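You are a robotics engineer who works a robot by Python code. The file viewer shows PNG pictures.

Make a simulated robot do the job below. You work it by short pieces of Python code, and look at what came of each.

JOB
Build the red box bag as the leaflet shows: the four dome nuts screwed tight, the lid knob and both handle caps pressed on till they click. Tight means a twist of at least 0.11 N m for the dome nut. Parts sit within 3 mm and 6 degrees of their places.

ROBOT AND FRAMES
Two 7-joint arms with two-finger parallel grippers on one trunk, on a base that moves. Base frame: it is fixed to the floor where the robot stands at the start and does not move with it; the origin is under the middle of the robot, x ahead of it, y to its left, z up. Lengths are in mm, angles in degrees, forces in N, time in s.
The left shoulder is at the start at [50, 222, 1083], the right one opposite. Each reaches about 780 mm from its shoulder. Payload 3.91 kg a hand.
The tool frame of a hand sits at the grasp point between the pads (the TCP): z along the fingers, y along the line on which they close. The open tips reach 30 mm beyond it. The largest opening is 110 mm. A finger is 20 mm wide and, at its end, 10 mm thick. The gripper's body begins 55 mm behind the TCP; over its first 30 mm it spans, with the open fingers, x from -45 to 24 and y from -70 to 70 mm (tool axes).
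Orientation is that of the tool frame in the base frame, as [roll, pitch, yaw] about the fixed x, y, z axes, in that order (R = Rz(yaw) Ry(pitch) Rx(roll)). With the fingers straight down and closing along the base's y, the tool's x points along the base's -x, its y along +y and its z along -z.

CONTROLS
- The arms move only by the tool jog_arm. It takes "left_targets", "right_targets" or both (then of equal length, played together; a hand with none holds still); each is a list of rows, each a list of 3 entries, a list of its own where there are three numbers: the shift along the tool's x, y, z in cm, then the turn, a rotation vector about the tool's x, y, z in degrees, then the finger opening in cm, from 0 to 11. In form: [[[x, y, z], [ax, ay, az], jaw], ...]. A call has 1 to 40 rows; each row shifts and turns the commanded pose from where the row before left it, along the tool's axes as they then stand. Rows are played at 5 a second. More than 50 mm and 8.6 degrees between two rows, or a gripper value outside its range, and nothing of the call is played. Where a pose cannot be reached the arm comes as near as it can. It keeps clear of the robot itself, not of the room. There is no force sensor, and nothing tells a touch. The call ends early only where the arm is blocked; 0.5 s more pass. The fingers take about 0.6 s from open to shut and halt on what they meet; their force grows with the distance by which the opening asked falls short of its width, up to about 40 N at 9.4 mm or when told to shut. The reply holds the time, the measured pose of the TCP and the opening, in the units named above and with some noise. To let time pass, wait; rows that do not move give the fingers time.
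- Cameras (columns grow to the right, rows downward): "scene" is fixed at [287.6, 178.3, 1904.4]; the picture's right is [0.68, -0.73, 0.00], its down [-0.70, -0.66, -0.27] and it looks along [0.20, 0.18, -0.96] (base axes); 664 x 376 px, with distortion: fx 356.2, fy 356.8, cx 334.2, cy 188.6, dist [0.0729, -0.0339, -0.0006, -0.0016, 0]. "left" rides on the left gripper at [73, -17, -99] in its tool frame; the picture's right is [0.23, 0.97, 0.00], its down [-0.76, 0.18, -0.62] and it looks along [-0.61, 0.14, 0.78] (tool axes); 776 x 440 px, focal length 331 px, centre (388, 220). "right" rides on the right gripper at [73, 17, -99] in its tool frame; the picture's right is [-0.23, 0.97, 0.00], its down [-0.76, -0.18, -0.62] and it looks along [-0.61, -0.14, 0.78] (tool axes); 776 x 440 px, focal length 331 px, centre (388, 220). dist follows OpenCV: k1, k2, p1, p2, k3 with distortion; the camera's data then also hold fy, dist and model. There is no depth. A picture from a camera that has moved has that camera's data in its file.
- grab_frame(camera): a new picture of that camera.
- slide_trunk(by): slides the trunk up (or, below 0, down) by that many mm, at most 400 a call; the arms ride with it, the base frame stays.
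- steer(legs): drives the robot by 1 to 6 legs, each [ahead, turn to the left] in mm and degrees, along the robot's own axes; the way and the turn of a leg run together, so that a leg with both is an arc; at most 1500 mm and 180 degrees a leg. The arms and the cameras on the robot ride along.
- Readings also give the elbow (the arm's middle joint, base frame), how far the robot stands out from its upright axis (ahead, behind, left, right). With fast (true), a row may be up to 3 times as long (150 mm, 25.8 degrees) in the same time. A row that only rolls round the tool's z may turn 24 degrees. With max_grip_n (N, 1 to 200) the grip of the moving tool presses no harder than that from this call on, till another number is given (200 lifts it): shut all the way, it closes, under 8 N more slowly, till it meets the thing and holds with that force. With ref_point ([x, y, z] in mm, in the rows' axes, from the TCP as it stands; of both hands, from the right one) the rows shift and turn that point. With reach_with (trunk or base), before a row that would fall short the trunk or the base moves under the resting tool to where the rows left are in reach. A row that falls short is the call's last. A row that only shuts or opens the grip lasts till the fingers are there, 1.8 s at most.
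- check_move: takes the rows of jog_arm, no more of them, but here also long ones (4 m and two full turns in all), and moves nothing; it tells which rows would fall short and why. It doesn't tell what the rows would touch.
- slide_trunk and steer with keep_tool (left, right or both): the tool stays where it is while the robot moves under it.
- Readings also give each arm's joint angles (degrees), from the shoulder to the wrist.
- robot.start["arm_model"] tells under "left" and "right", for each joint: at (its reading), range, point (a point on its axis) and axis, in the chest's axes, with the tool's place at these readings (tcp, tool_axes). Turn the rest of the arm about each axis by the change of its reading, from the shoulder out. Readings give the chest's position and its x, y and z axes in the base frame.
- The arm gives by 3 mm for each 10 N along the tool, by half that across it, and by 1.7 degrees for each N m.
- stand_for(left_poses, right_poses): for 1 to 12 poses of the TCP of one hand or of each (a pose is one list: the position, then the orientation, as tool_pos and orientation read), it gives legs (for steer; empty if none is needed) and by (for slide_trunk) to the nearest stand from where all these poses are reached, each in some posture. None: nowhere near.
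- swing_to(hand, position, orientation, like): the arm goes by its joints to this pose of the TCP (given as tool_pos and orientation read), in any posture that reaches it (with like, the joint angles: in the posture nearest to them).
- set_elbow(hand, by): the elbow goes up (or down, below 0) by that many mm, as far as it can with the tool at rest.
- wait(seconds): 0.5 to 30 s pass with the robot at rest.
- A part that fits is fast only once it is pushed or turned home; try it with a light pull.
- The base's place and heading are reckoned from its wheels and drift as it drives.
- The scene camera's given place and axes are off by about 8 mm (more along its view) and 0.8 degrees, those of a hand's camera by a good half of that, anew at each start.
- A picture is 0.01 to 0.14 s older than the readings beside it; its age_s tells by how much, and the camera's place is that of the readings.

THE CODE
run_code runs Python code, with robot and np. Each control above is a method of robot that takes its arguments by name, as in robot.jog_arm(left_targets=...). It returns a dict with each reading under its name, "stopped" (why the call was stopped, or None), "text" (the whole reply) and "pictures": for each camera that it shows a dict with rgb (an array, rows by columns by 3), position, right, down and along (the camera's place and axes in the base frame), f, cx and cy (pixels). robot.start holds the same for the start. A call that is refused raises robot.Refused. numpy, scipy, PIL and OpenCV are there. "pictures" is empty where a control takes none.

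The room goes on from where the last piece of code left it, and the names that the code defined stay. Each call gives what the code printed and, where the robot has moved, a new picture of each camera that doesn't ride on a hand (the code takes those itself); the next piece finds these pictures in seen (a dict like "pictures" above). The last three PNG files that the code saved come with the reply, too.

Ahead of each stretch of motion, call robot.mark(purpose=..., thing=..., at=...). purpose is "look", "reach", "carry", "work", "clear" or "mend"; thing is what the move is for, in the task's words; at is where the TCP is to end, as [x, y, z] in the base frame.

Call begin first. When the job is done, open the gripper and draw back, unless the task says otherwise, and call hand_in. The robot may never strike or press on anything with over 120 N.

Request:
begin()

```text
The code runs in /workdir/runs/start0.
clock: 0.0
left_tool_pos: [371.7, 417.6, 1073.0]
left_orientation: [-180.0, -0.1, 180.0]
left_gripper_width: 110.1
left_joint angles: [-10.7, 116.9, 23.6, 97.5, 117.9, -96.9, 17.4]
left_elbow: [94.5, 482.1, 1224.3]
right_tool_pos: [341.0, 1.6, 1170.3]
right_orientation: [-180.0, 0.1, 180.0]
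right_gripper_width: 110.0
right_joint angles: [118.1, 9.5, -69.4, 84.5, -61.9, 115.2, -93.4]
right_elbow: [305.1, -250.2, 1227.0]
trunk travel left (down, up): [-325.0, 157.0]
robot x, y, heading: [-0.5, 1.1, 0.1]
stands out: [416.0, 293.0, 552.0, 318.0]
chest position: [0.9, 1.0, 1083.2]
chest axes: [[1.0, 0.0, 0.0], [0.0, 1.0, 0.0], [0.0, 0.0, 1.0]]
at 0 s; pictures: scene
```

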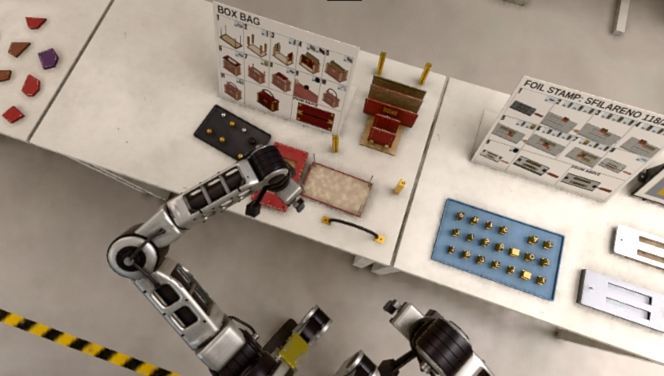

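```python
from PIL import Image
import cv2, json
print(robot.start.keys())
print(robot.start['text'])
print(robot.start['arm_model'])
def save(p,name,scale=1,crop=None):
    im=p['rgb'] if isinstance(p,dict) else p
    if crop: im=im[crop[1]:crop[3],crop[0]:crop[2]]
    im=cv2.resize(np.ascontiguousarray(im),None,fx=scale,fy=scale,interpolation=cv2.INTER_CUBIC)
    Image.fromarray(im).save(name)
r=robot.grab_frame(camera='scene'); S0=r['pictures']['scene']
print({k:v for k,v in S0.items() if k!='rgb'})
save(S0,'s.png',4,(180,0,460,270))
r=robot.grab_frame(camera='left'); L0=r['pictures']['left']; save(L0,'l.png',2)
print({k:v for k,v in L0.items() if k!='rgb'})
r=robot.grab_frame(camera='right'); R0=r['pictures']['right']; save(R0,'r.png',2)
print(r['text'])
```

```text
dict_keys(['stopped', 'text', 'clock', 'left_tool_pos', 'left_orientation', 'left_gripper_width', 'left_joint angles', 'left_elbow', 'right_tool_pos', 'right_orientation', 'right_gripper_width', 'right_joint angles', 'right_elbow', 'trunk travel left (down, up)', 'robot x, y, heading', 'stands out', 'chest position', 'chest axes', 'pictures', 'arm_model'])
clock: 0.0
left_tool_pos: [371.7, 417.6, 1073.0]
left_orientation: [-180.0, -0.1, 180.0]
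left_gripper_width: 110.1
left_joint angles: [-10.7, 116.9, 23.6, 97.5, 117.9, -96.9, 17.4]
left_elbow: [94.5, 482.1, 1224.3]
right_tool_pos: [341.0, 1.6, 1170.3]
right_orientation: [-180.0, 0.1, 180.0]
right_gripper_width: 110.0
right_joint angles: [118.1, 9.5, -69.4, 84.5, -61.9, 115.2, -93.4]
right_elbow: [305.1, -250.2, 1227.0]
trunk travel left (down, up): [-325.0, 157.0]
robot x, y, heading: [-0.5, 1.1, 0.1]
stands out: [416.0, 293.0, 552.0, 318.0]
chest position: [0.9, 1.0, 1083.2]
chest axes: [[1.0, 0.0, 0.0], [0.0, 1.0, 0.0], [0.0, 0.0, 1.0]]
{'left': {'at': [-10.7, 116.94, 23.58, 97.5, 117.92, -96.92, 17.38], 'range': [[-66.0, 170.0], [-23.0, 147.0], [-147.0, 147.0], [2.0, 144.0], [-164.0, 164.0], [-115.0, 115.0], [-172.0, 172.0]], 'point': [[50.0, 157.8, 0.0], [50.0, 222.2, 0.0], [57.5, 301.8, 39.7], [94.4, 483.9, 136.1], [185.9, 473.8, 156.5], [371.5, 415.8, 180.1], [371.5, 415.8, 125.1]], 'axis': [[0.0, -1.0, 0.0], [0.9826, 0.0, -0.1857], [-0.0841, -0.8915, -0.4452], [0.2414, 0.4152, -0.8771], [-0.9475, 0.2961, -0.1206], [-0.2983, -0.9545, -0.0002], [-0.0002, -0.0001, 1.0]], 'slides': [False, False, False, False, False, False, False], 'tcp': [371.5, 415.9, -9.9], 'tool_axes': [[-1.0, -0.0004, -0.0002], [-0.0004, 1.0, 0.0001], [0.0002, 0.0001, -1.0]]}, 'right': {'at': [118.1, 9.53, -69.43, 84.54, -61.91, 115.16, -93.45], 'range': [[-66.0, 170.0], [-23.0, 147.0], [-147.0, 147.0], [2.0, 144.0], [-164.0, 164.0], [-115.0, 115.0], [-172.0, 172.0]], 'point': [[50.0, -157.8, 0.0], [50.0, -222.2, 0.0], [127.7, -237.0, 41.5], [308.3, -253.0, 145.9], [330.7, -174.8, 193.6], [341.3, 2.1, 276.9], [341.3, 2.1, 221.9]], 'axis': [[0.0, -1.0, 0.0], [0.471, 0.0, -0.8821], [0.87, -0.1655, 0.4645], [-0.4923, -0.3464, 0.7985], [0.0542, 0.9034, 0.4254], [-0.9982, 0.0598, 0.0001],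 [-0.0001, 0.0002, -1.0]], 'slides': [False, False, False, False, False, False, False], 'tcp': [341.3, 2.1, 86.9], 'tool_axes': [[-1.0, -0.0003, 0.0001], [-0.0003, 1.0, 0.0002], [-0.0001, 0.0002, -1.0]]}}
{'position': array([ 287.6,  178.3, 1904.4]), 'right': array([ 0.6821, -0.7313,  0.    ]), 'down': array([-0.7047, -0.6573, -0.2671]), 'along': array([ 0.1953,  0.1822, -0.9637]), 'f': 356.2, 'cx': 334.2, 'cy': 188.6, 'fy': 356.8, 'dist': array([ 0.0729, -0.0339, -0.0006, -0.0016,  0.    ]), 'model': 'radial', 'age_s': 0.077}
{'position': array([ 297.5,  399.1, 1171.7]), 'right': array([-2.282e-01,  9.736e-01,  4.000e-04]), 'down': array([0.7617, 0.1783, 0.6229]), 'along': array([ 0.6064,  0.1425, -0.7823]), 'f': 330.7, 'cx': 388.0, 'cy': 220.0, 'age_s': 0.02}
taken
at 0 s; pictures: s.png, l.png, r.png
```

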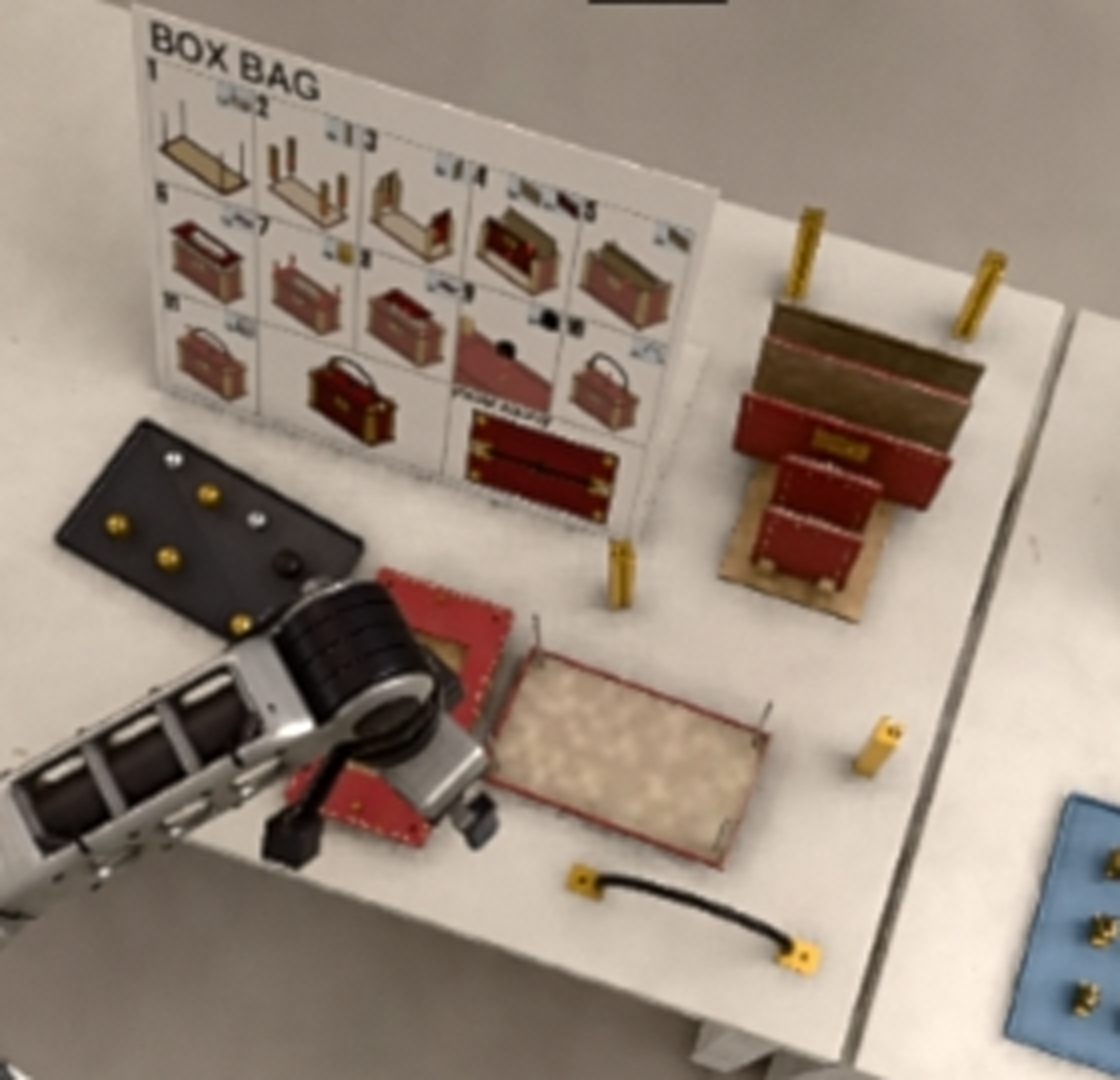

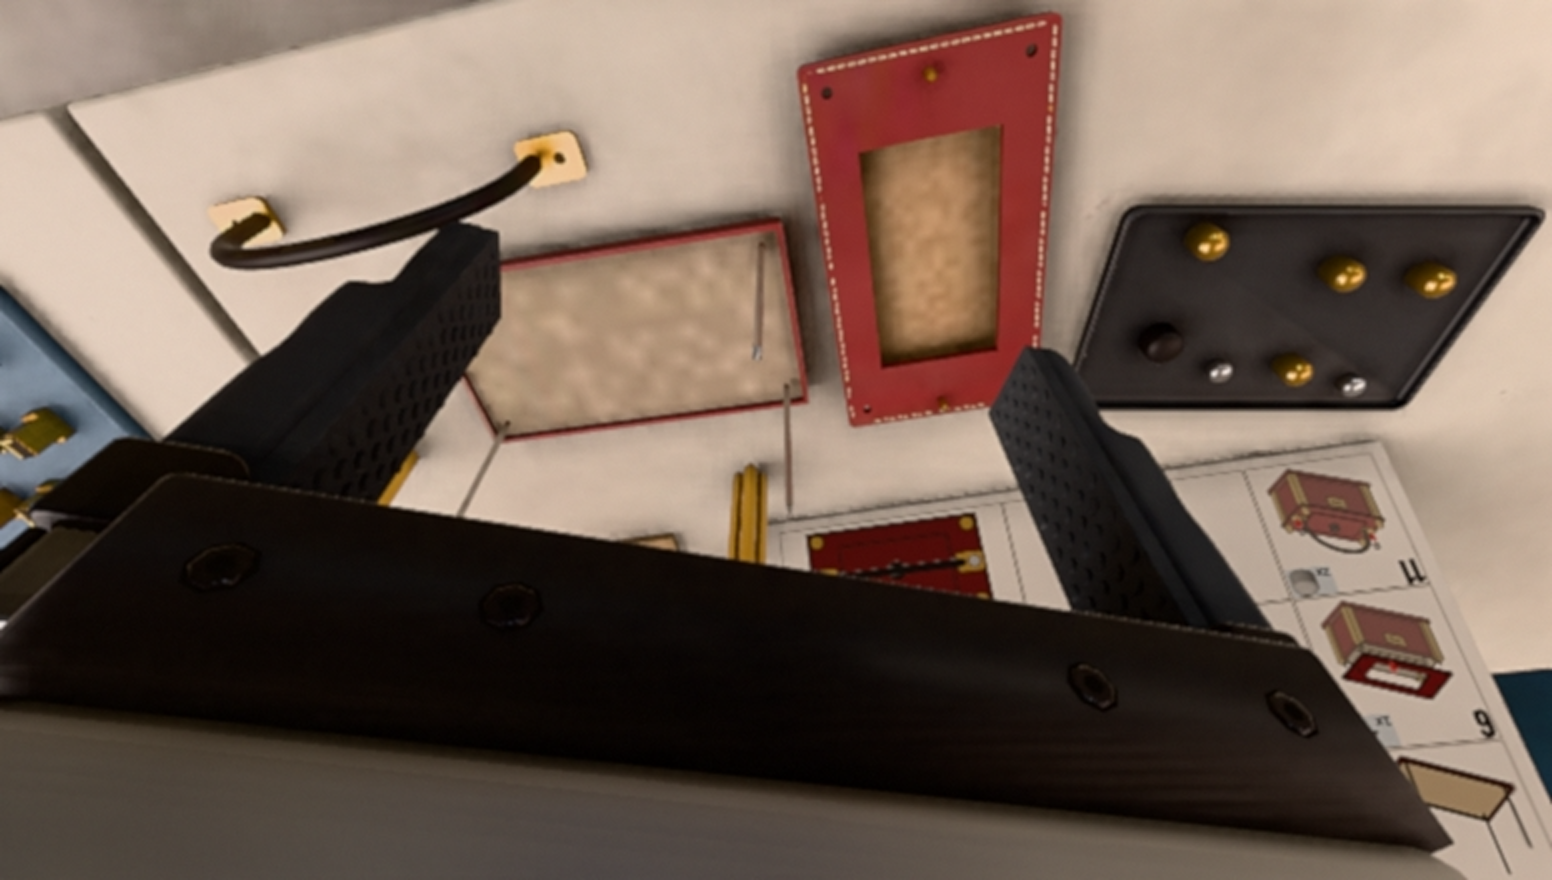

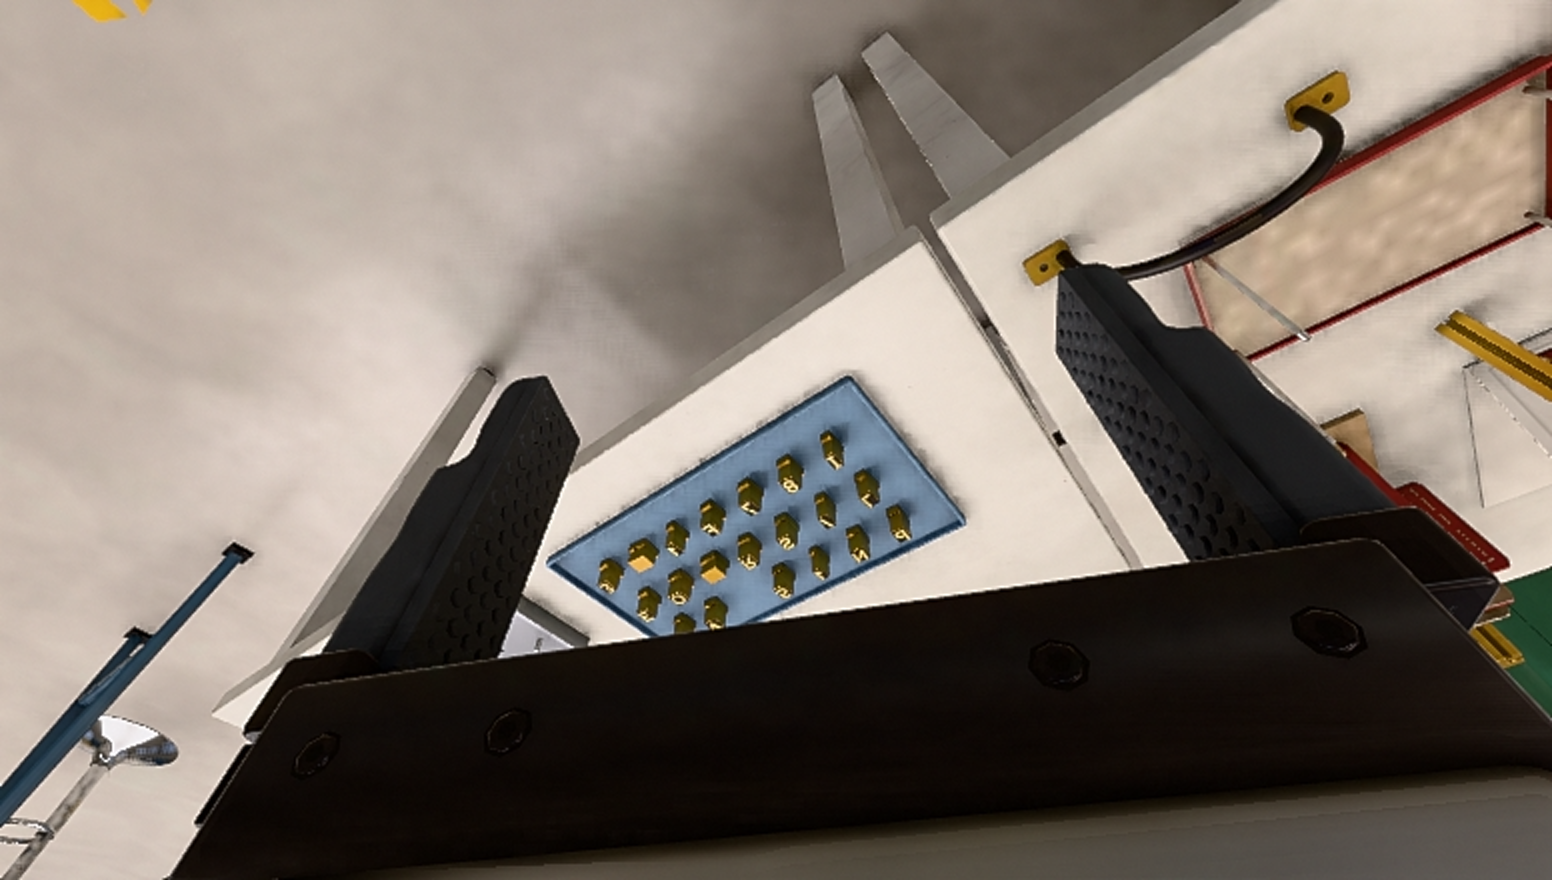

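```python
from scipy.spatial.transform import Rotation as Rot
np.set_printoptions(precision=1,suppress=True,linewidth=150)
def Kof(p):
    return np.array([[p['f'],0,p['cx']],[0,p.get('fy',p['f']),p['cy']],[0,0,1.]])
def Rof(p): return np.array([p['right'],p['down'],p['along']],float)
def ray(p,uv):
    uv=np.array(uv,float).reshape(-1,1,2)
    d=np.array(p.get('dist',np.zeros(5)),float)
    n=cv2.undistortPoints(uv,Kof(p),d).reshape(-1,2)
    v=np.c_[n,np.ones(len(n))]@Rof(p)
    v/=np.linalg.norm(v,axis=1)[:,None]
    return v if len(v)>1 else v[0]
def proj(p,X):
    X=np.array(X,float).reshape(-1,3)
    c=(X-p['position'])@Rof(p).T
    uv,_=cv2.projectPoints(c,np.zeros(3),np.zeros(3),Kof(p),np.array(p.get('dist',np.zeros(5)),float))
    uv=uv.reshape(-1,2)
    return uv if len(uv)>1 else uv[0]
def onz(p,uv,z):
    v=ray(p,uv); o=np.array(p['position'])
    if v.ndim==1: return o+v*(z-o[2])/v[2]
    return o+v*((z-o[2])/v[:,2])[:,None]
def tri(*obs):
    A=np.zeros((3,3));b=np.zeros(3)
    for p,uv in obs:
        v=ray(p,uv);M=np.eye(3)-np.outer(v,v);A+=M;b+=M@p['position']
    X=np.linalg.solve(A,b)
    return X,[float(np.linalg.norm(proj(p,X)-np.array(uv)).round(1)) for p,uv in obs]
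def avg(cam,n=6):
    ps=[robot.grab_frame(camera=cam)['pictures'][cam] for i in range(n)]
    p=dict(ps[-1]); p['rgb']=np.mean([q['rgb'].astype(float) for q in ps],0).round().astype(np.uint8)
    for k in ['position','right','down','along']: p[k]=np.mean([q[k] for q in ps],0)
    return p
S0=avg('scene',12);L0=avg('left');R0=avg('right')
sc=lambda x,y:(180+(x+.5)/4-.5,(y+.5)/4-.5)
h=lambda x,y:((x+.5)/2-.5,(y+.5)/2-.5)
print('handle holeL',tri((S0,sc(584,881)),(L0,h(559,158)),(R0,h(1328,97))))
print('handle holeR',tri((S0,sc(804,957)),(R0,h(1044,267))))
print('base far-left',tri((S0,sc(535,648)),(L0,h(806,402))))
print('base far-right',tri((S0,sc(770,738)),(L0,h(496,441))))
print('nut',tri((S0,sc(117,524)),(L0,h(1431,280))))
print('nut',tri((S0,sc(241,624)),(L0,h(1207,241))))
print('frame',tri((S0,sc(512,610)),(L0,h(851,425))))
save(S0,'s.png',8,(205,0,365,140))
save(S0,'s2.png',8,(320,40,450,200))
save(np.rot90(L0['rgb'],2),'l.png',6,(0,0,260,230))
```

```text
handle holeL (array([417.1, 322.5, 836.8]), [3.3, 8.5, 11.2])
handle holeR (array([493.2, 165.2, 829.8]), [3.4, 8.0])
base far-left (array([519.6, 477.3, 846.9]), [2.7, 7.0])
base far-right (array([584.5, 295.5, 858.9]), [2.2, 5.7])
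nut (array([375.6, 833.1, 791.1]), [0.6, 1.9])
nut (array([388.8, 702.2, 768.1]), [1.3, 4.2])
frame (array([531.8, 511.8, 843.6]), [3.2, 8.1])
at 0 s; pictures: s.png, s2.png, l.png
```

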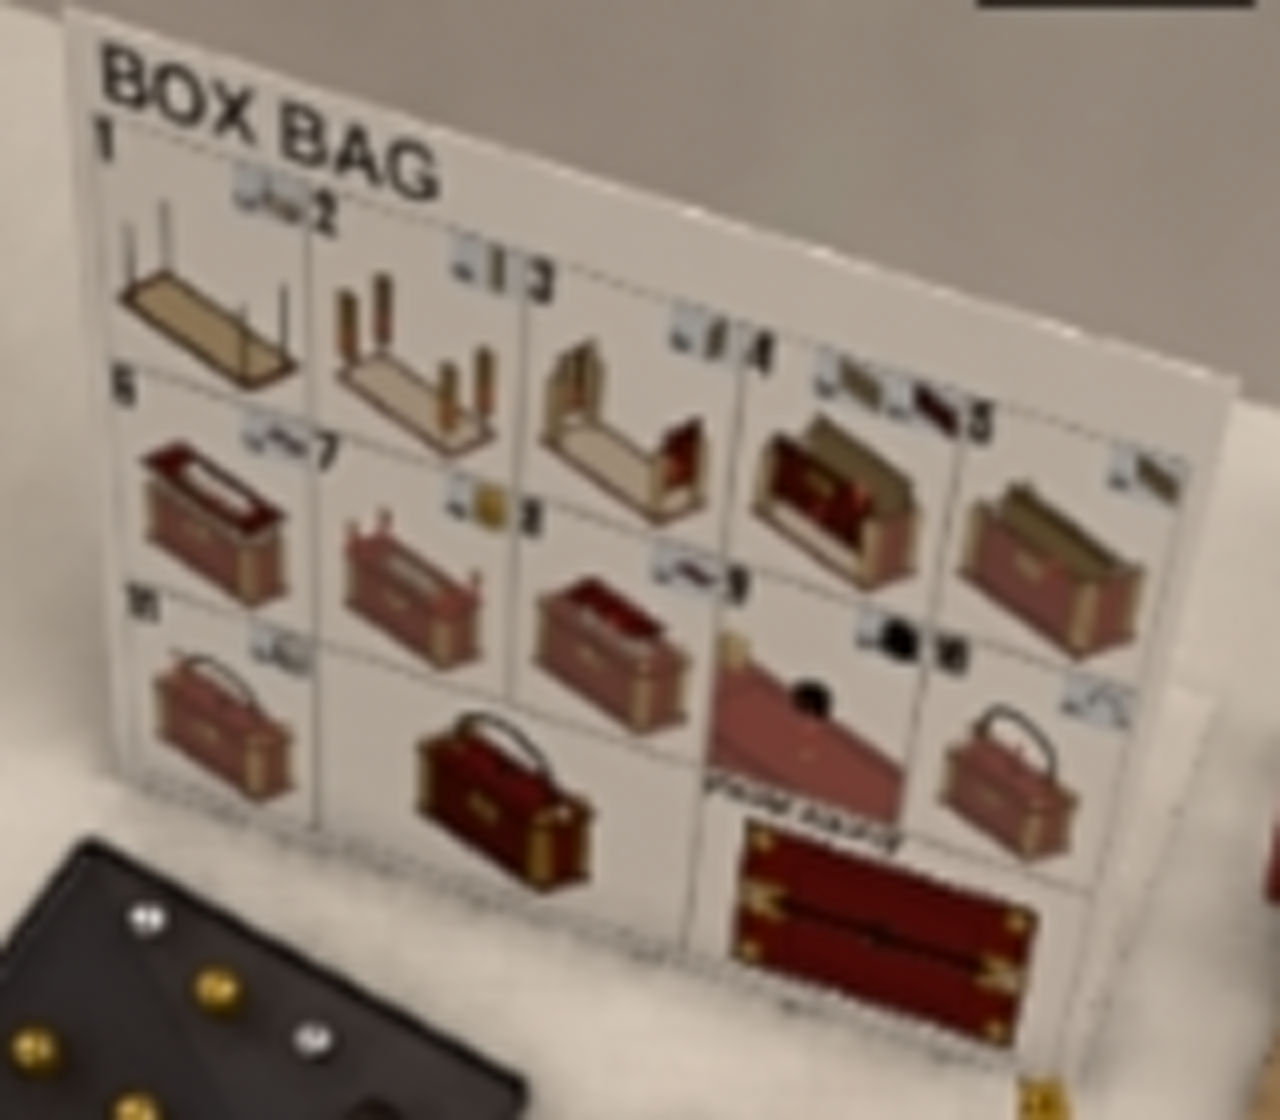

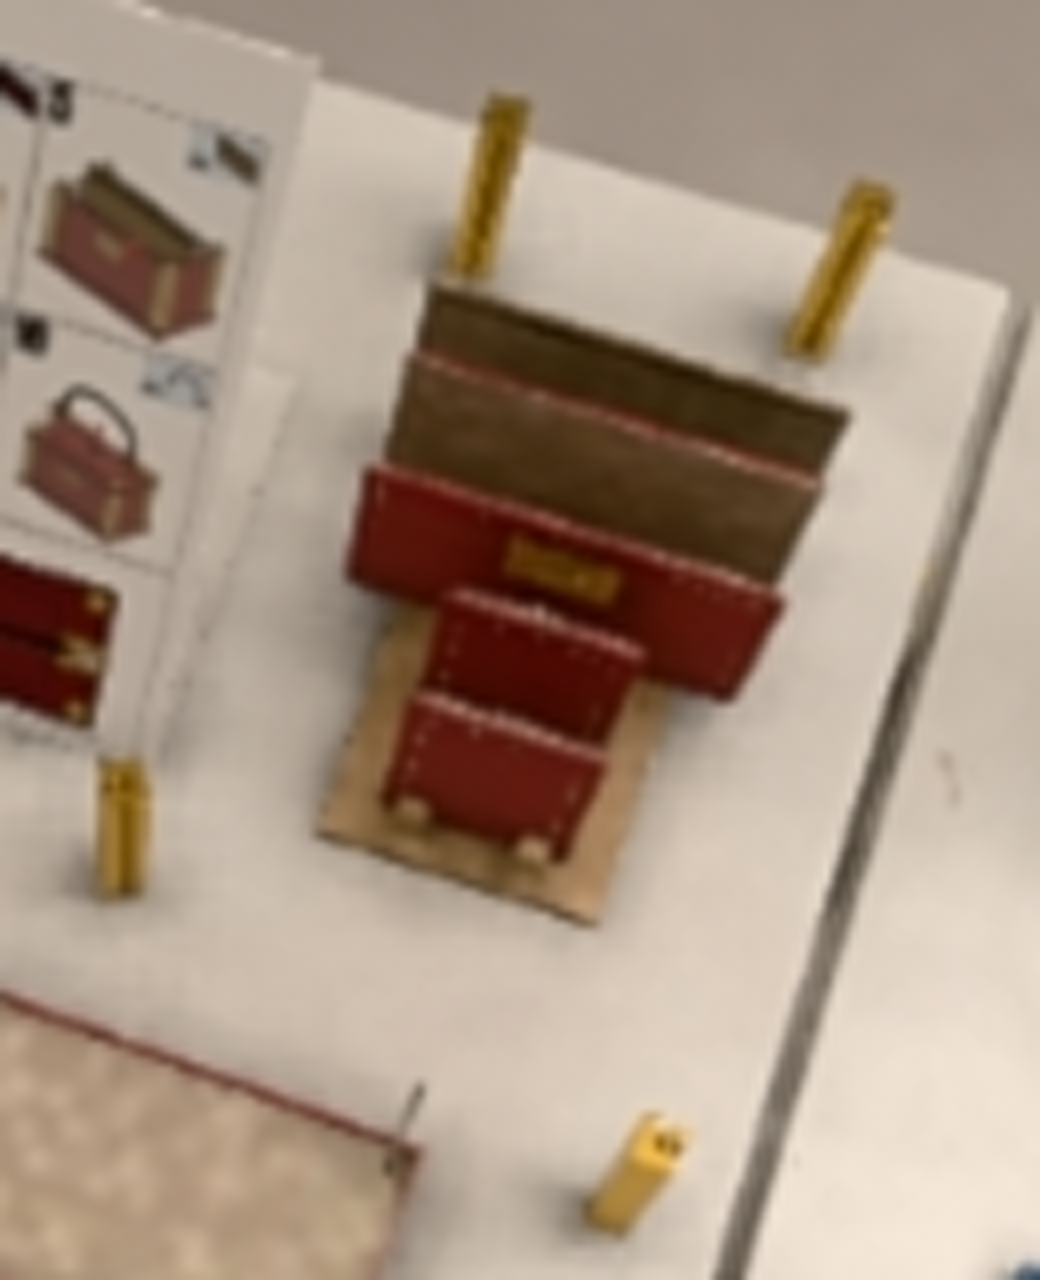

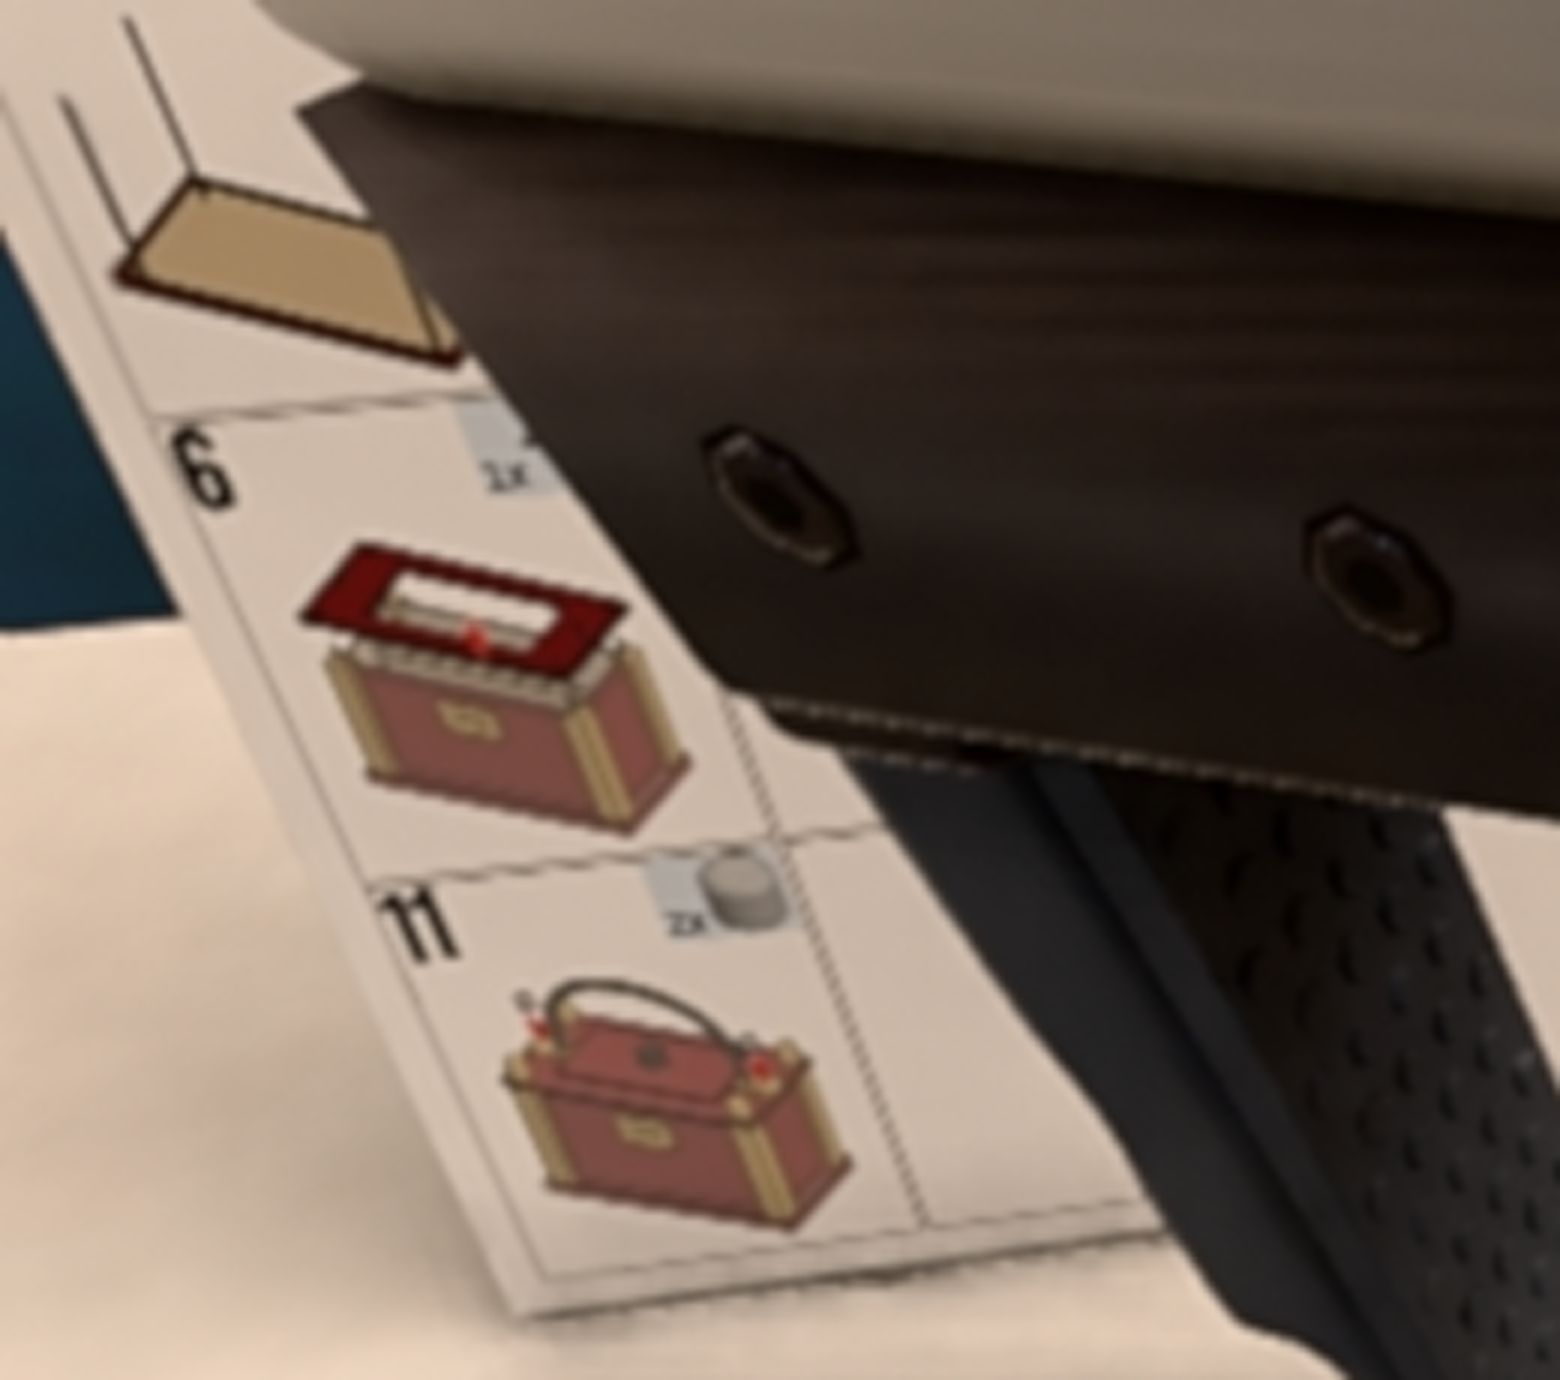

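```python
for n,uv in dict(tblNR=sc(838,1060),tblFR=sc(1062,303),tblNL=(29,141),post1=sc(620,603),post2=sc(865,772),post3=sc(795,295),post4=sc(963,335),
  rackNL=sc(721,577),rackNR=sc(858,621),baseFL=sc(535,648),baseFR=sc(770,738),baseNR=sc(722,866),leafL=sc(160,392),leafR=sc(640,530),
  trayA=sc(55,540),trayB=sc(147,420),trayC=sc(365,545),hL=sc(584,881),hR=sc(804,957),frFL=sc(383,567),frFR=sc(512,610),frNR=sc(420,848),frNL=sc(287,795)).items():
    print(n,onz(S0,uv,830))
print(tri((L0,h(559,158)),(R0,h(1328,97))))
print(tri((L0,h(69,103)),(R0,h(930,216))))
print(tri((L0,h(781,218)),(R0,h(1543,54))))
save(S0,'s.png',2.4)
save(L0,'l.png',5,(380,0,600,290))
save(R0,'r.png',6,(560,0,776,350))
```

```text
tblNR [446.1 104.9 830. ]
tblFR [1052.2  377.3  830. ]
tblNL [ -32.7 1183.8  830. ]
post1 [599.6 467.4 830. ]
post2 [626.9 232.  830. ]
post3 [905.5 548.5 830. ]
post4 [972.8 419.4 830. ]
rackNL [671.8 422.9 830. ]
rackNR [718.4 317.3 830. ]
baseFL [525.2 490.9 830. ]
baseFR [597.2 304.3 830. ]
baseNR [495.6 263.8 830. ]
leafL [474.8 873.2 830. ]
leafR [657.2 498.8 830. ]
trayA [327.7 835.9 830. ]
trayB [450.1 862.  830. ]
trayC [494.8 652.8 830. ]
hL [415.1 333.1 830. ]
hR [486.1 172.5 830. ]
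frFL [491.3 628.5 830. ]
frFR [535.9 526.8 830. ]
frNR [348.1 442.7 830. ]
frNL [307.8 547.3 830. ]
(array([418.9, 317. , 835.5]), [7.4, 6.4])
(array([446.6,  84.3, 822.6]), [2.7, 1.9])
(array([422.4, 429.3, 836.2]), [6.7, 6.6])
at 0 s; pictures: s.png, l.png
```

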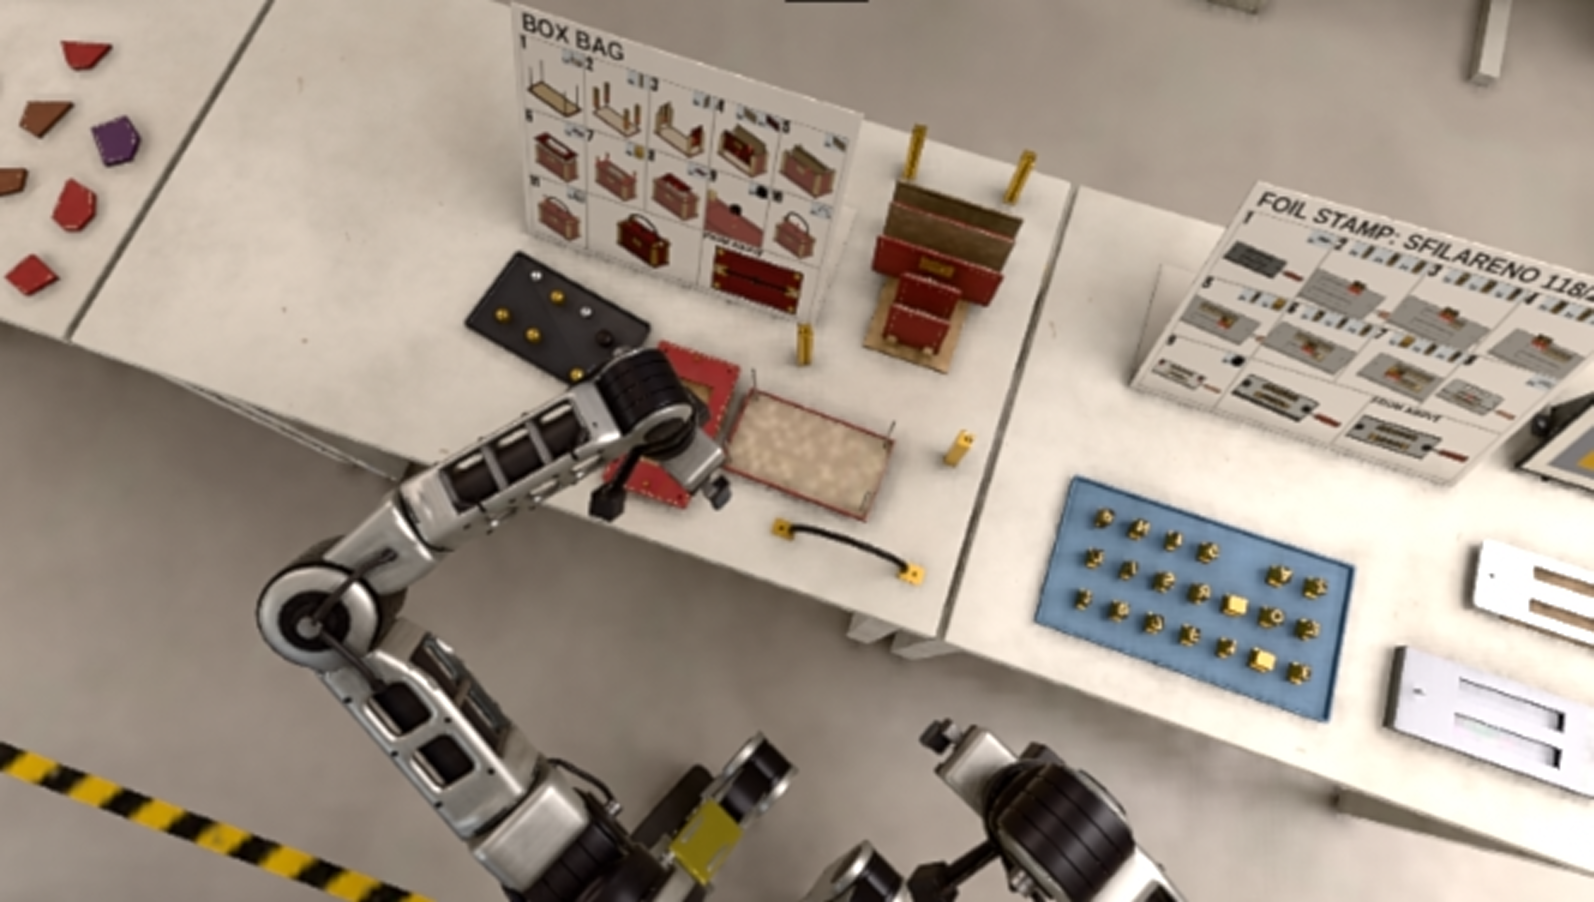

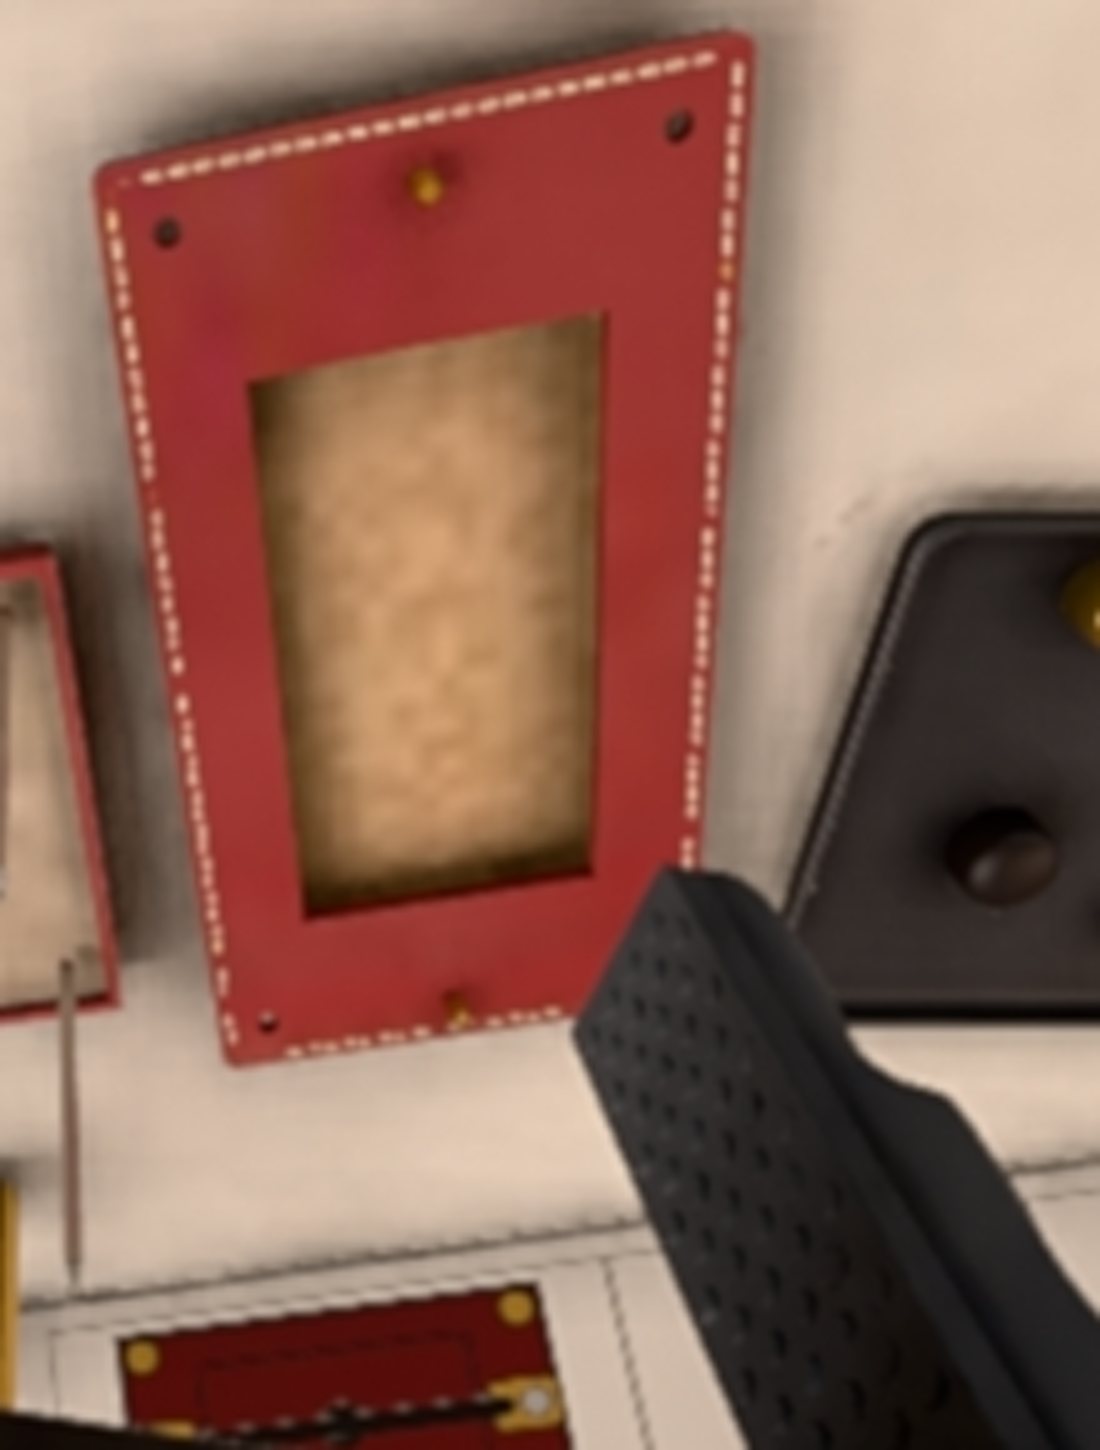

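```python
im=cv2.resize(S0['rgb'],None,fx=4,fy=4,interpolation=cv2.INTER_CUBIC)
im=(255*(im/255.)**0.7).astype(np.uint8)
def P4(X): 
    return ((proj(S0,X)+.5)*4).astype(int)
for z,c in [(0,(255,0,0)),(300,(0,255,0))]:
    pts=P4([[290,280,z],[290,-280,z],[-290,-280,z],[-290,280,z]])
    cv2.polylines(im,[pts.reshape(-1,1,2)],True,c,1)
Image.fromarray(im[800:,600:2000]).save('s.png')
print('legs',onz(R0,h(828,82),0),onz(R0,h(878,42),0))
th=np.radians(24.2);U=np.array([np.cos(th),np.sin(th),0]);V=np.array([-np.sin(th),np.cos(th),0])
for X in [onz(R0,h(828,82),0),onz(R0,h(878,42),0)]: print(X@U,X@V)
def ori(yaw,tilt=0):
    R=Rot.from_euler('z',yaw,degrees=True)*Rot.from_euler('y',-tilt,degrees=True)*Rot.from_euler('y',180,degrees=True)
    return R
for t in [0,30,45,60]:
    e=list(ori(24,t).as_euler('xyz',degrees=True))
    r=robot.stand_for(right_poses=[[905,548,910]+e,[972,419,910]+e,[905,548,1030]+e,[972,419,1030]+e])
    print(t,r['text'])
```

```text
legs [509.9  54.6   0. ] [470.4 145.9   0. ]
487.42236833661883 -159.24388511228506
488.8573468234761 -59.750788455736526
0 legs: [[0.0, 33.7], [1352.1, 0.0], [0.0, -33.7]]
by: 0.0
30 legs: [[0.0, 33.7], [1352.1, 0.0], [0.0, -33.7]]
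by: 0.0
45 legs: [[0.0, 33.7], [1352.1, 0.0], [0.0, -33.7]]
by: 0.0
60 legs: [[0.0, 33.7], [1352.1, 0.0], [0.0, -33.7]]
by: 100.0
at 0 s; pictures: scene, s.png
```

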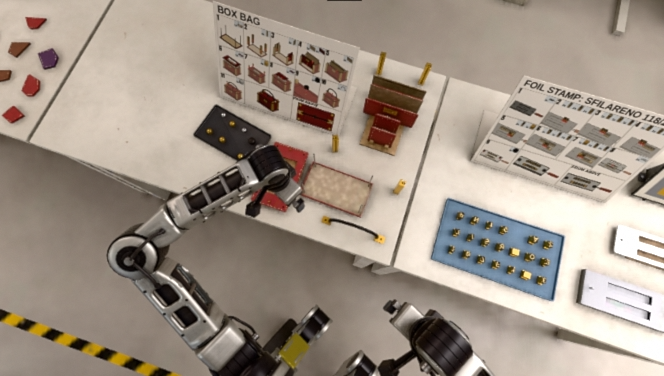

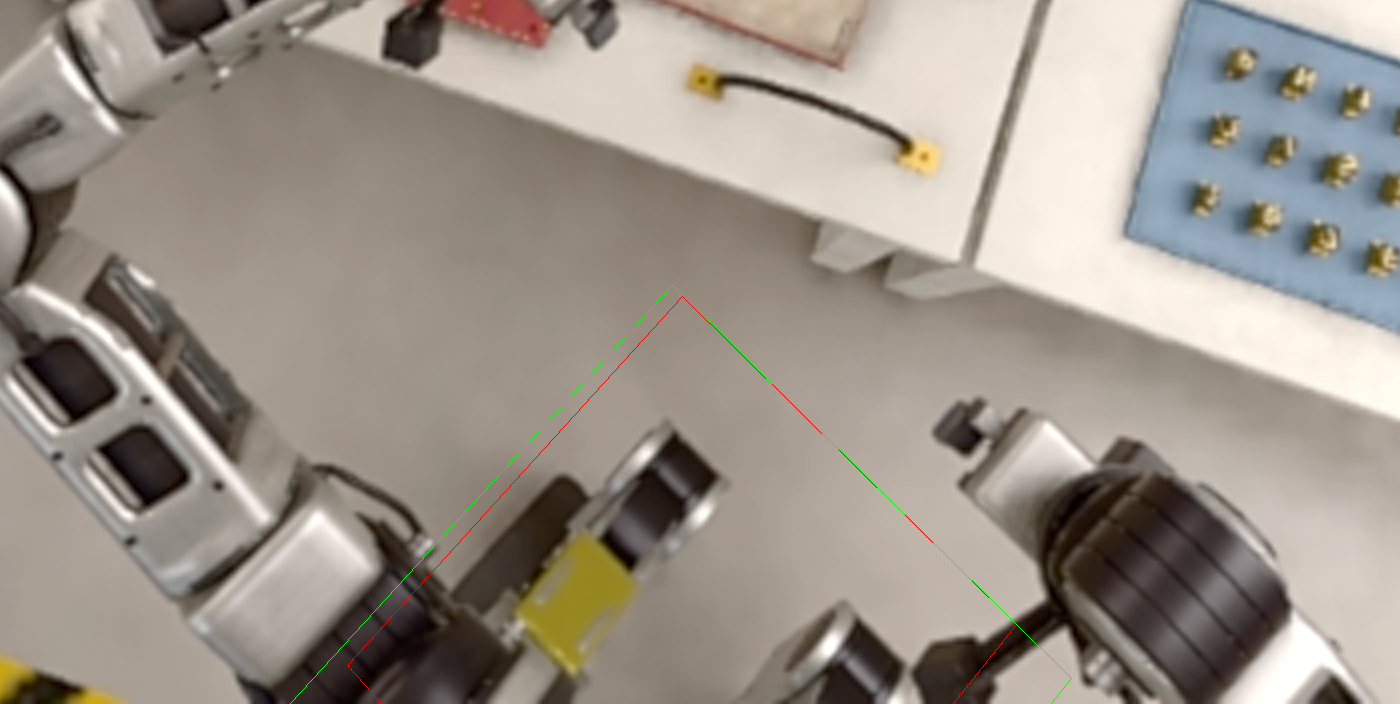

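```python
from scipy.optimize import least_squares
AM=robot.start['arm_model']
def fk(side,q,full=False):
    m=AM[side]; R=np.eye(3); t=np.zeros(3); pts=[]
    for i in range(7):
        a=np.array(m['axis'][i]);a=a/np.linalg.norm(a);p=np.array(m['point'][i])
        pts.append(R@p+t)
        Ri=cv2.Rodrigues(a*np.radians(q[i]-m['at'][i]))[0]
        t=R@(p-Ri@p)+t; R=R@Ri
    P=R@np.array(m['tcp'])+t; T=R@np.array(m['tool_axes']).T
    return (P,T,np.array(pts)) if full else (P,T)
def ik(side,P,T,q0,margin=3,w=0.02):
    rg=np.array(AM[side]['range']);lo=rg[:,0]+margin;hi=rg[:,1]-margin
    q0=np.clip(np.array(q0,float),lo+.01,hi-.01)
    def f(q):
        p,t=fk(side,q)
        return np.r_[p-P,200*cv2.Rodrigues(t@T.T)[0].ravel(),w*(q-q0)]
    s=least_squares(f,q0,bounds=(lo,hi),max_nfev=60)
    return s.x,np.linalg.norm(s.fun[:6])
def Rz(a): return Rot.from_euler('z',a,degrees=True).as_matrix()
def TO(yaw,tilt=0): return ori(yaw,tilt).as_matrix()
print(TO(0,45))
def W(u,v,z): return u*U+v*V+np.array([0,0,z])
def uvz(X): X=np.array(X); return np.stack([X@U,X@V,X[...,2]],-1)
qr=AM['right']['at'];ql=AM['left']['at']
for cz in [1000,1083,1180,1240]:
  for t in [0,20,35,50,65]:
    best=None
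    for d in range(500,900,10):
        q,e=ik('right',np.array([d,-200,905-cz]),TO(0,t),[60,30,0,40,0,50,0])
        if e<1: best=(d,q)
        elif best: break
    print(cz,t,best)
for P in [[620,230,900],[700,280,900],[760,300,900],[800,330,900]]:
    r=robot.stand_for(right_poses=[P+[180,0,-156]]); print(P,r['text'])
```

```text
[[-0.7  0.   0.7]
 [ 0.   1.   0. ]
 [-0.7  0.  -0.7]]
1000 0 (630, array([  95.6,   -2. ,   -1.9,    7.5,    2.1, -102.9,    2.3]))
1000 20 (690, array([ 86.8,  -1.4,  -3.9,  23.4,   3.1, -90.2,   2.9]))
1000 35 (740, array([ 87.1,  -1.7,  -3.3,  18. ,   1.7, -70.1,   2.8]))
1000 50 (780, array([ 84.9,  -1.7,  -3.3,  15.8,   0.6, -50.7,   3.3]))
1000 65 (800, array([ 75.1,  -1. ,  -5.1,  27.4,  -0.2, -37.5,   5.4]))
1083 0 (630, array([  79.1,   -1.4,   -4. ,   24.7,    3.8, -103.7,    3. ]))
1083 20 (700, array([ 82.2,  -1.8,  -2.8,  15.9,   1.7, -78.2,   2.5]))
1083 35 (740, array([ 76.7,  -0.7,  -7.8,  22.9,   5.2, -64.4,   4. ]))
1083 50 (780, array([ 80.7,  -2. ,  -2.6,   7.8,  -0.6, -38.5,   3.7]))
1083 65 (800, array([ 74.2,  -1.8,  -3.3,  12.6,  -3.4, -21.9,   6.7]))
1180 0 (630, array([ 76.7,  -2. ,  -1.7,  10. ,   1.2, -86.8,   2.3]))
1180 20 (690, array([ 70.5,  -1.5,  -3.9,  20.2,   2.1, -70.8,   2.9]))
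1180 35 (730, array([ 68.5,  -1.5,  -4. ,  19.7,   1.1, -53.2,   3.5]))
1180 50 (760, array([ 66.7,  -1.7,  -3.7,  16.6,  -0.9, -33.4,   4.8]))
1180 65 (770, array([ 59.1,  -1.9,  -1.7,  23. ,  -6.9, -17.3,   8.1]))
1240 0 (610, array([ 62.4,  -1.1,  -4.9,  26.8,   3.8, -89.1,   3.2]))
1240 20 (680, array([ 69.5,  -2. ,  -2.2,  10.2,   0.5, -59.7,   2.7]))
1240 35 (710, array([ 59.4,  -1.1,  -5.2,  25.6,   1.5, -50. ,   4.2]))
1240 50 (740, array([ 60.3,  -1.6,  -3.7,  17.1,  -2. , -27.4,   5.8]))
1240 65 (750, array([ 58.1,  -3.3,  10.3,  12.8, -20.3,  -5.7,   9.5]))
[620, 230, 900] legs: [[0.0, 63.4], [335.4, 0.0], [0.0, -63.4]]
by: 0.0
[700, 280, 900] legs: [[0.0, 68.2], [403.9, 0.0], [0.0, -53.2]]
by: 0.0
[760, 300, 900] legs: [[0.0, 68.2], [403.9, 0.0], [0.0, -38.2]]
by: 0.0
[800, 330, 900] legs: [[0.0, 68.2], [403.9, 0.0], [0.0, -38.2]]
by: 0.0
at 0 s; pictures: scene
```

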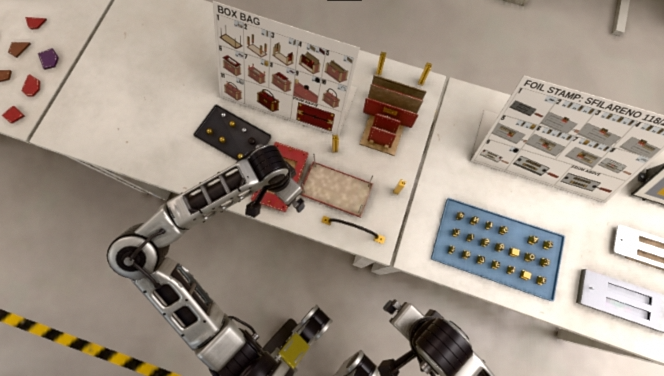

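```python
import re
def stand(**k):
    r=robot.stand_for(**k)
    legs=r.get('legs')
    if legs is None: return None
    x=np.array([-.5,1.1,0]);hd=.1
    for a,t in legs:
        x=x+a*np.array([np.cos(np.radians(hd)),np.sin(np.radians(hd)),0]);hd+=t
    return uvz(x)[:2],round(hd-24.2),r.get('by')
def eul(T): return [float(a) for a in Rot.from_matrix(T).as_euler('xyz',degrees=True)]
for nm,P in [('div',W(990,55,920)),('back',W(950,55,920)),('p3',W(1050,129,905)),('p4',W(1059,-16,905))]:
    for side in ['right','left']:
        for yaw,t in ([(24+90,0),(24-90,0)] if nm[0]!='p' else [(24,0),(24,25),(24,45)]):
            print(nm,side,yaw,t,stand(**{side+'_poses':[[float(a) for a in P]+eul(TO(yaw,t))]}))
```

```text
div right 114 0 (array([1333.2,  226.7]), -24, 0.0)
div right -66 0 (array([1333.2,  226.7]), -24, 0.0)
div left 114 0 (array([259.5, 213.6]), -84, 0.0)
div left -66 0 (array([259.5, 213.6]), -84, 0.0)
back right 114 0 (array([1333.2,  226.7]), -24, 0.0)
back right -66 0 (array([1333.2,  226.7]), -24, 0.0)
back left 114 0 (array([259.5, 213.6]), -84, 0.0)
back left -66 0 (array([259.5, 213.6]), -84, 0.0)
p3 right 24 0 (array([1333.2,  226.7]), -24, 0.0)
p3 right 24 25 (array([1333.2,  226.7]), -24, 0.0)
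p3 right 24 45 (array([252.5, 381.2]), 36, 0.0)
p3 left 24 0 (array([1333.2,  226.7]), 6, 100.0)
p3 left 24 25 (array([259.5, 213.6]), -84, 0.0)
p3 left 24 45 (array([259.5, 213.6]), -84, 0.0)
p4 right 24 0 (array([1333.2,  226.7]), -24, 0.0)
p4 right 24 25 (array([1333.2,  226.7]), -24, 0.0)
p4 right 24 45 (array([1333.2,  226.7]), -24, 0.0)
p4 left 24 0 (array([1333.2,  226.7]), 66, 0.0)
p4 left 24 25 (array([259.5, 213.6]), -84, 0.0)
p4 left 24 45 (array([259.5, 213.6]), -84, 0.0)
at 0 s; pictures: scene
```

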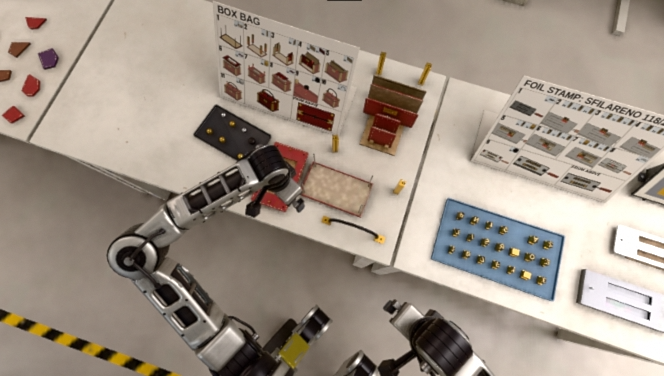

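```python
import time
res=set();t0=time.time()
for v in [50,200,350,500]:
    for u in [860,900,940,980,1020,1060]:
        s=stand(right_poses=[[float(a) for a in W(u,v,960)]+eul(TO(24))])
        if s: print(u,v,s)
        if time.time()-t0>100: break
print(uvz(onz(S0,(410/2.4,472/2.4),0)))
```

```text
860 50 (array([290. , 282.3]), 6, 0.0)
900 50 (array([252.5, 381.2]), 36, 0.0)
940 50 (array([1333.2,  226.7]), -24, 0.0)
980 50 (array([1333.2,  226.7]), -24, 0.0)
1020 50 (array([1333.2,  226.7]), -24, 0.0)
1060 50 (array([1333.2,  226.7]), -24, 0.0)
860 200 (array([221.5, 312.9]), 36, 0.0)
900 200 (array([252.5, 381.2]), 36, 0.0)
940 200 (array([1333.2,  226.7]), -24, 0.0)
980 200 (array([1333.2,  226.7]), -24, 0.0)
1020 200 (array([1333.2,  226.7]), -24, 0.0)
1060 200 (array([1333.2,  226.7]), -24, 0.0)
860 350 (array([252.5, 381.2]), 36, 0.0)
900 350 (array([221.5, 312.9]), 66, 0.0)
940 350 (array([1325.9,  394. ]), -24, 0.0)
980 350 (array([1325.9,  394. ]), -24, 0.0)
1020 350 (array([1325.9,  394. ]), -24, 0.0)
1060 350 (array([1325.9,  394. ]), -24, 0.0)
860 500 (array([245. , 548.9]), 36, 0.0)
900 500 (array([214.4, 480.4]), 66, 0.0)
940 500 (array([245. , 548.9]), 66, 0.0)
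980 500 (array([1319. ,  561.1]), -24, 0.0)
1020 500 (array([1319. ,  561.1]), -24, 0.0)
1060 500 (array([1319. ,  561.1]), -24, 0.0)
[ 505.9 1039.8    0. ]
at 0 s; pictures: scene
```

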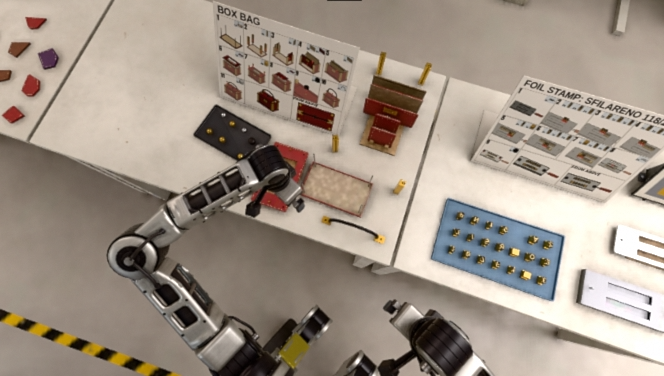

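```python
def pose(r,side):
    return np.array(r[side+'_tool_pos'],float),Rot.from_euler('xyz',r[side+'_orientation'],degrees=True).as_matrix()
def row(P0,T0,P1,T1,jaw):
    return [[float(a) for a in T0.T@(P1-P0)/10],[float(a) for a in Rot.from_matrix(T0.T@T1).as_rotvec(degrees=True)],float(jaw)/10]
P0,T0=pose(robot.start,'right')
for d in [560,580,600,615,630]:
    for z in [920,1020]:
        r=robot.check_move(right_targets=[row(P0,T0,np.array([d,-200,z]),T0,110)])
        print(d,z,r['text'])
```

```text
560 920 every row is in reach
560 1020 every row is in reach
580 920 every row is in reach
580 1020 every row is in reach
600 920 every row is in reach
600 1020 every row is in reach
615 920 every row is in reach
615 1020 every row is in reach
630 920 every row is in reach
630 1020 right hand would fall short: row 1 (row 1: joint 7 at its end (1 is at the shoulder); short by 10.0 mm and 0.0 degrees; the last pose is in reach with the trunk moved by 50.0 mm; with reach_with the robot looks for a place from which the rows are in reach)
at 0 s; pictures: scene
```

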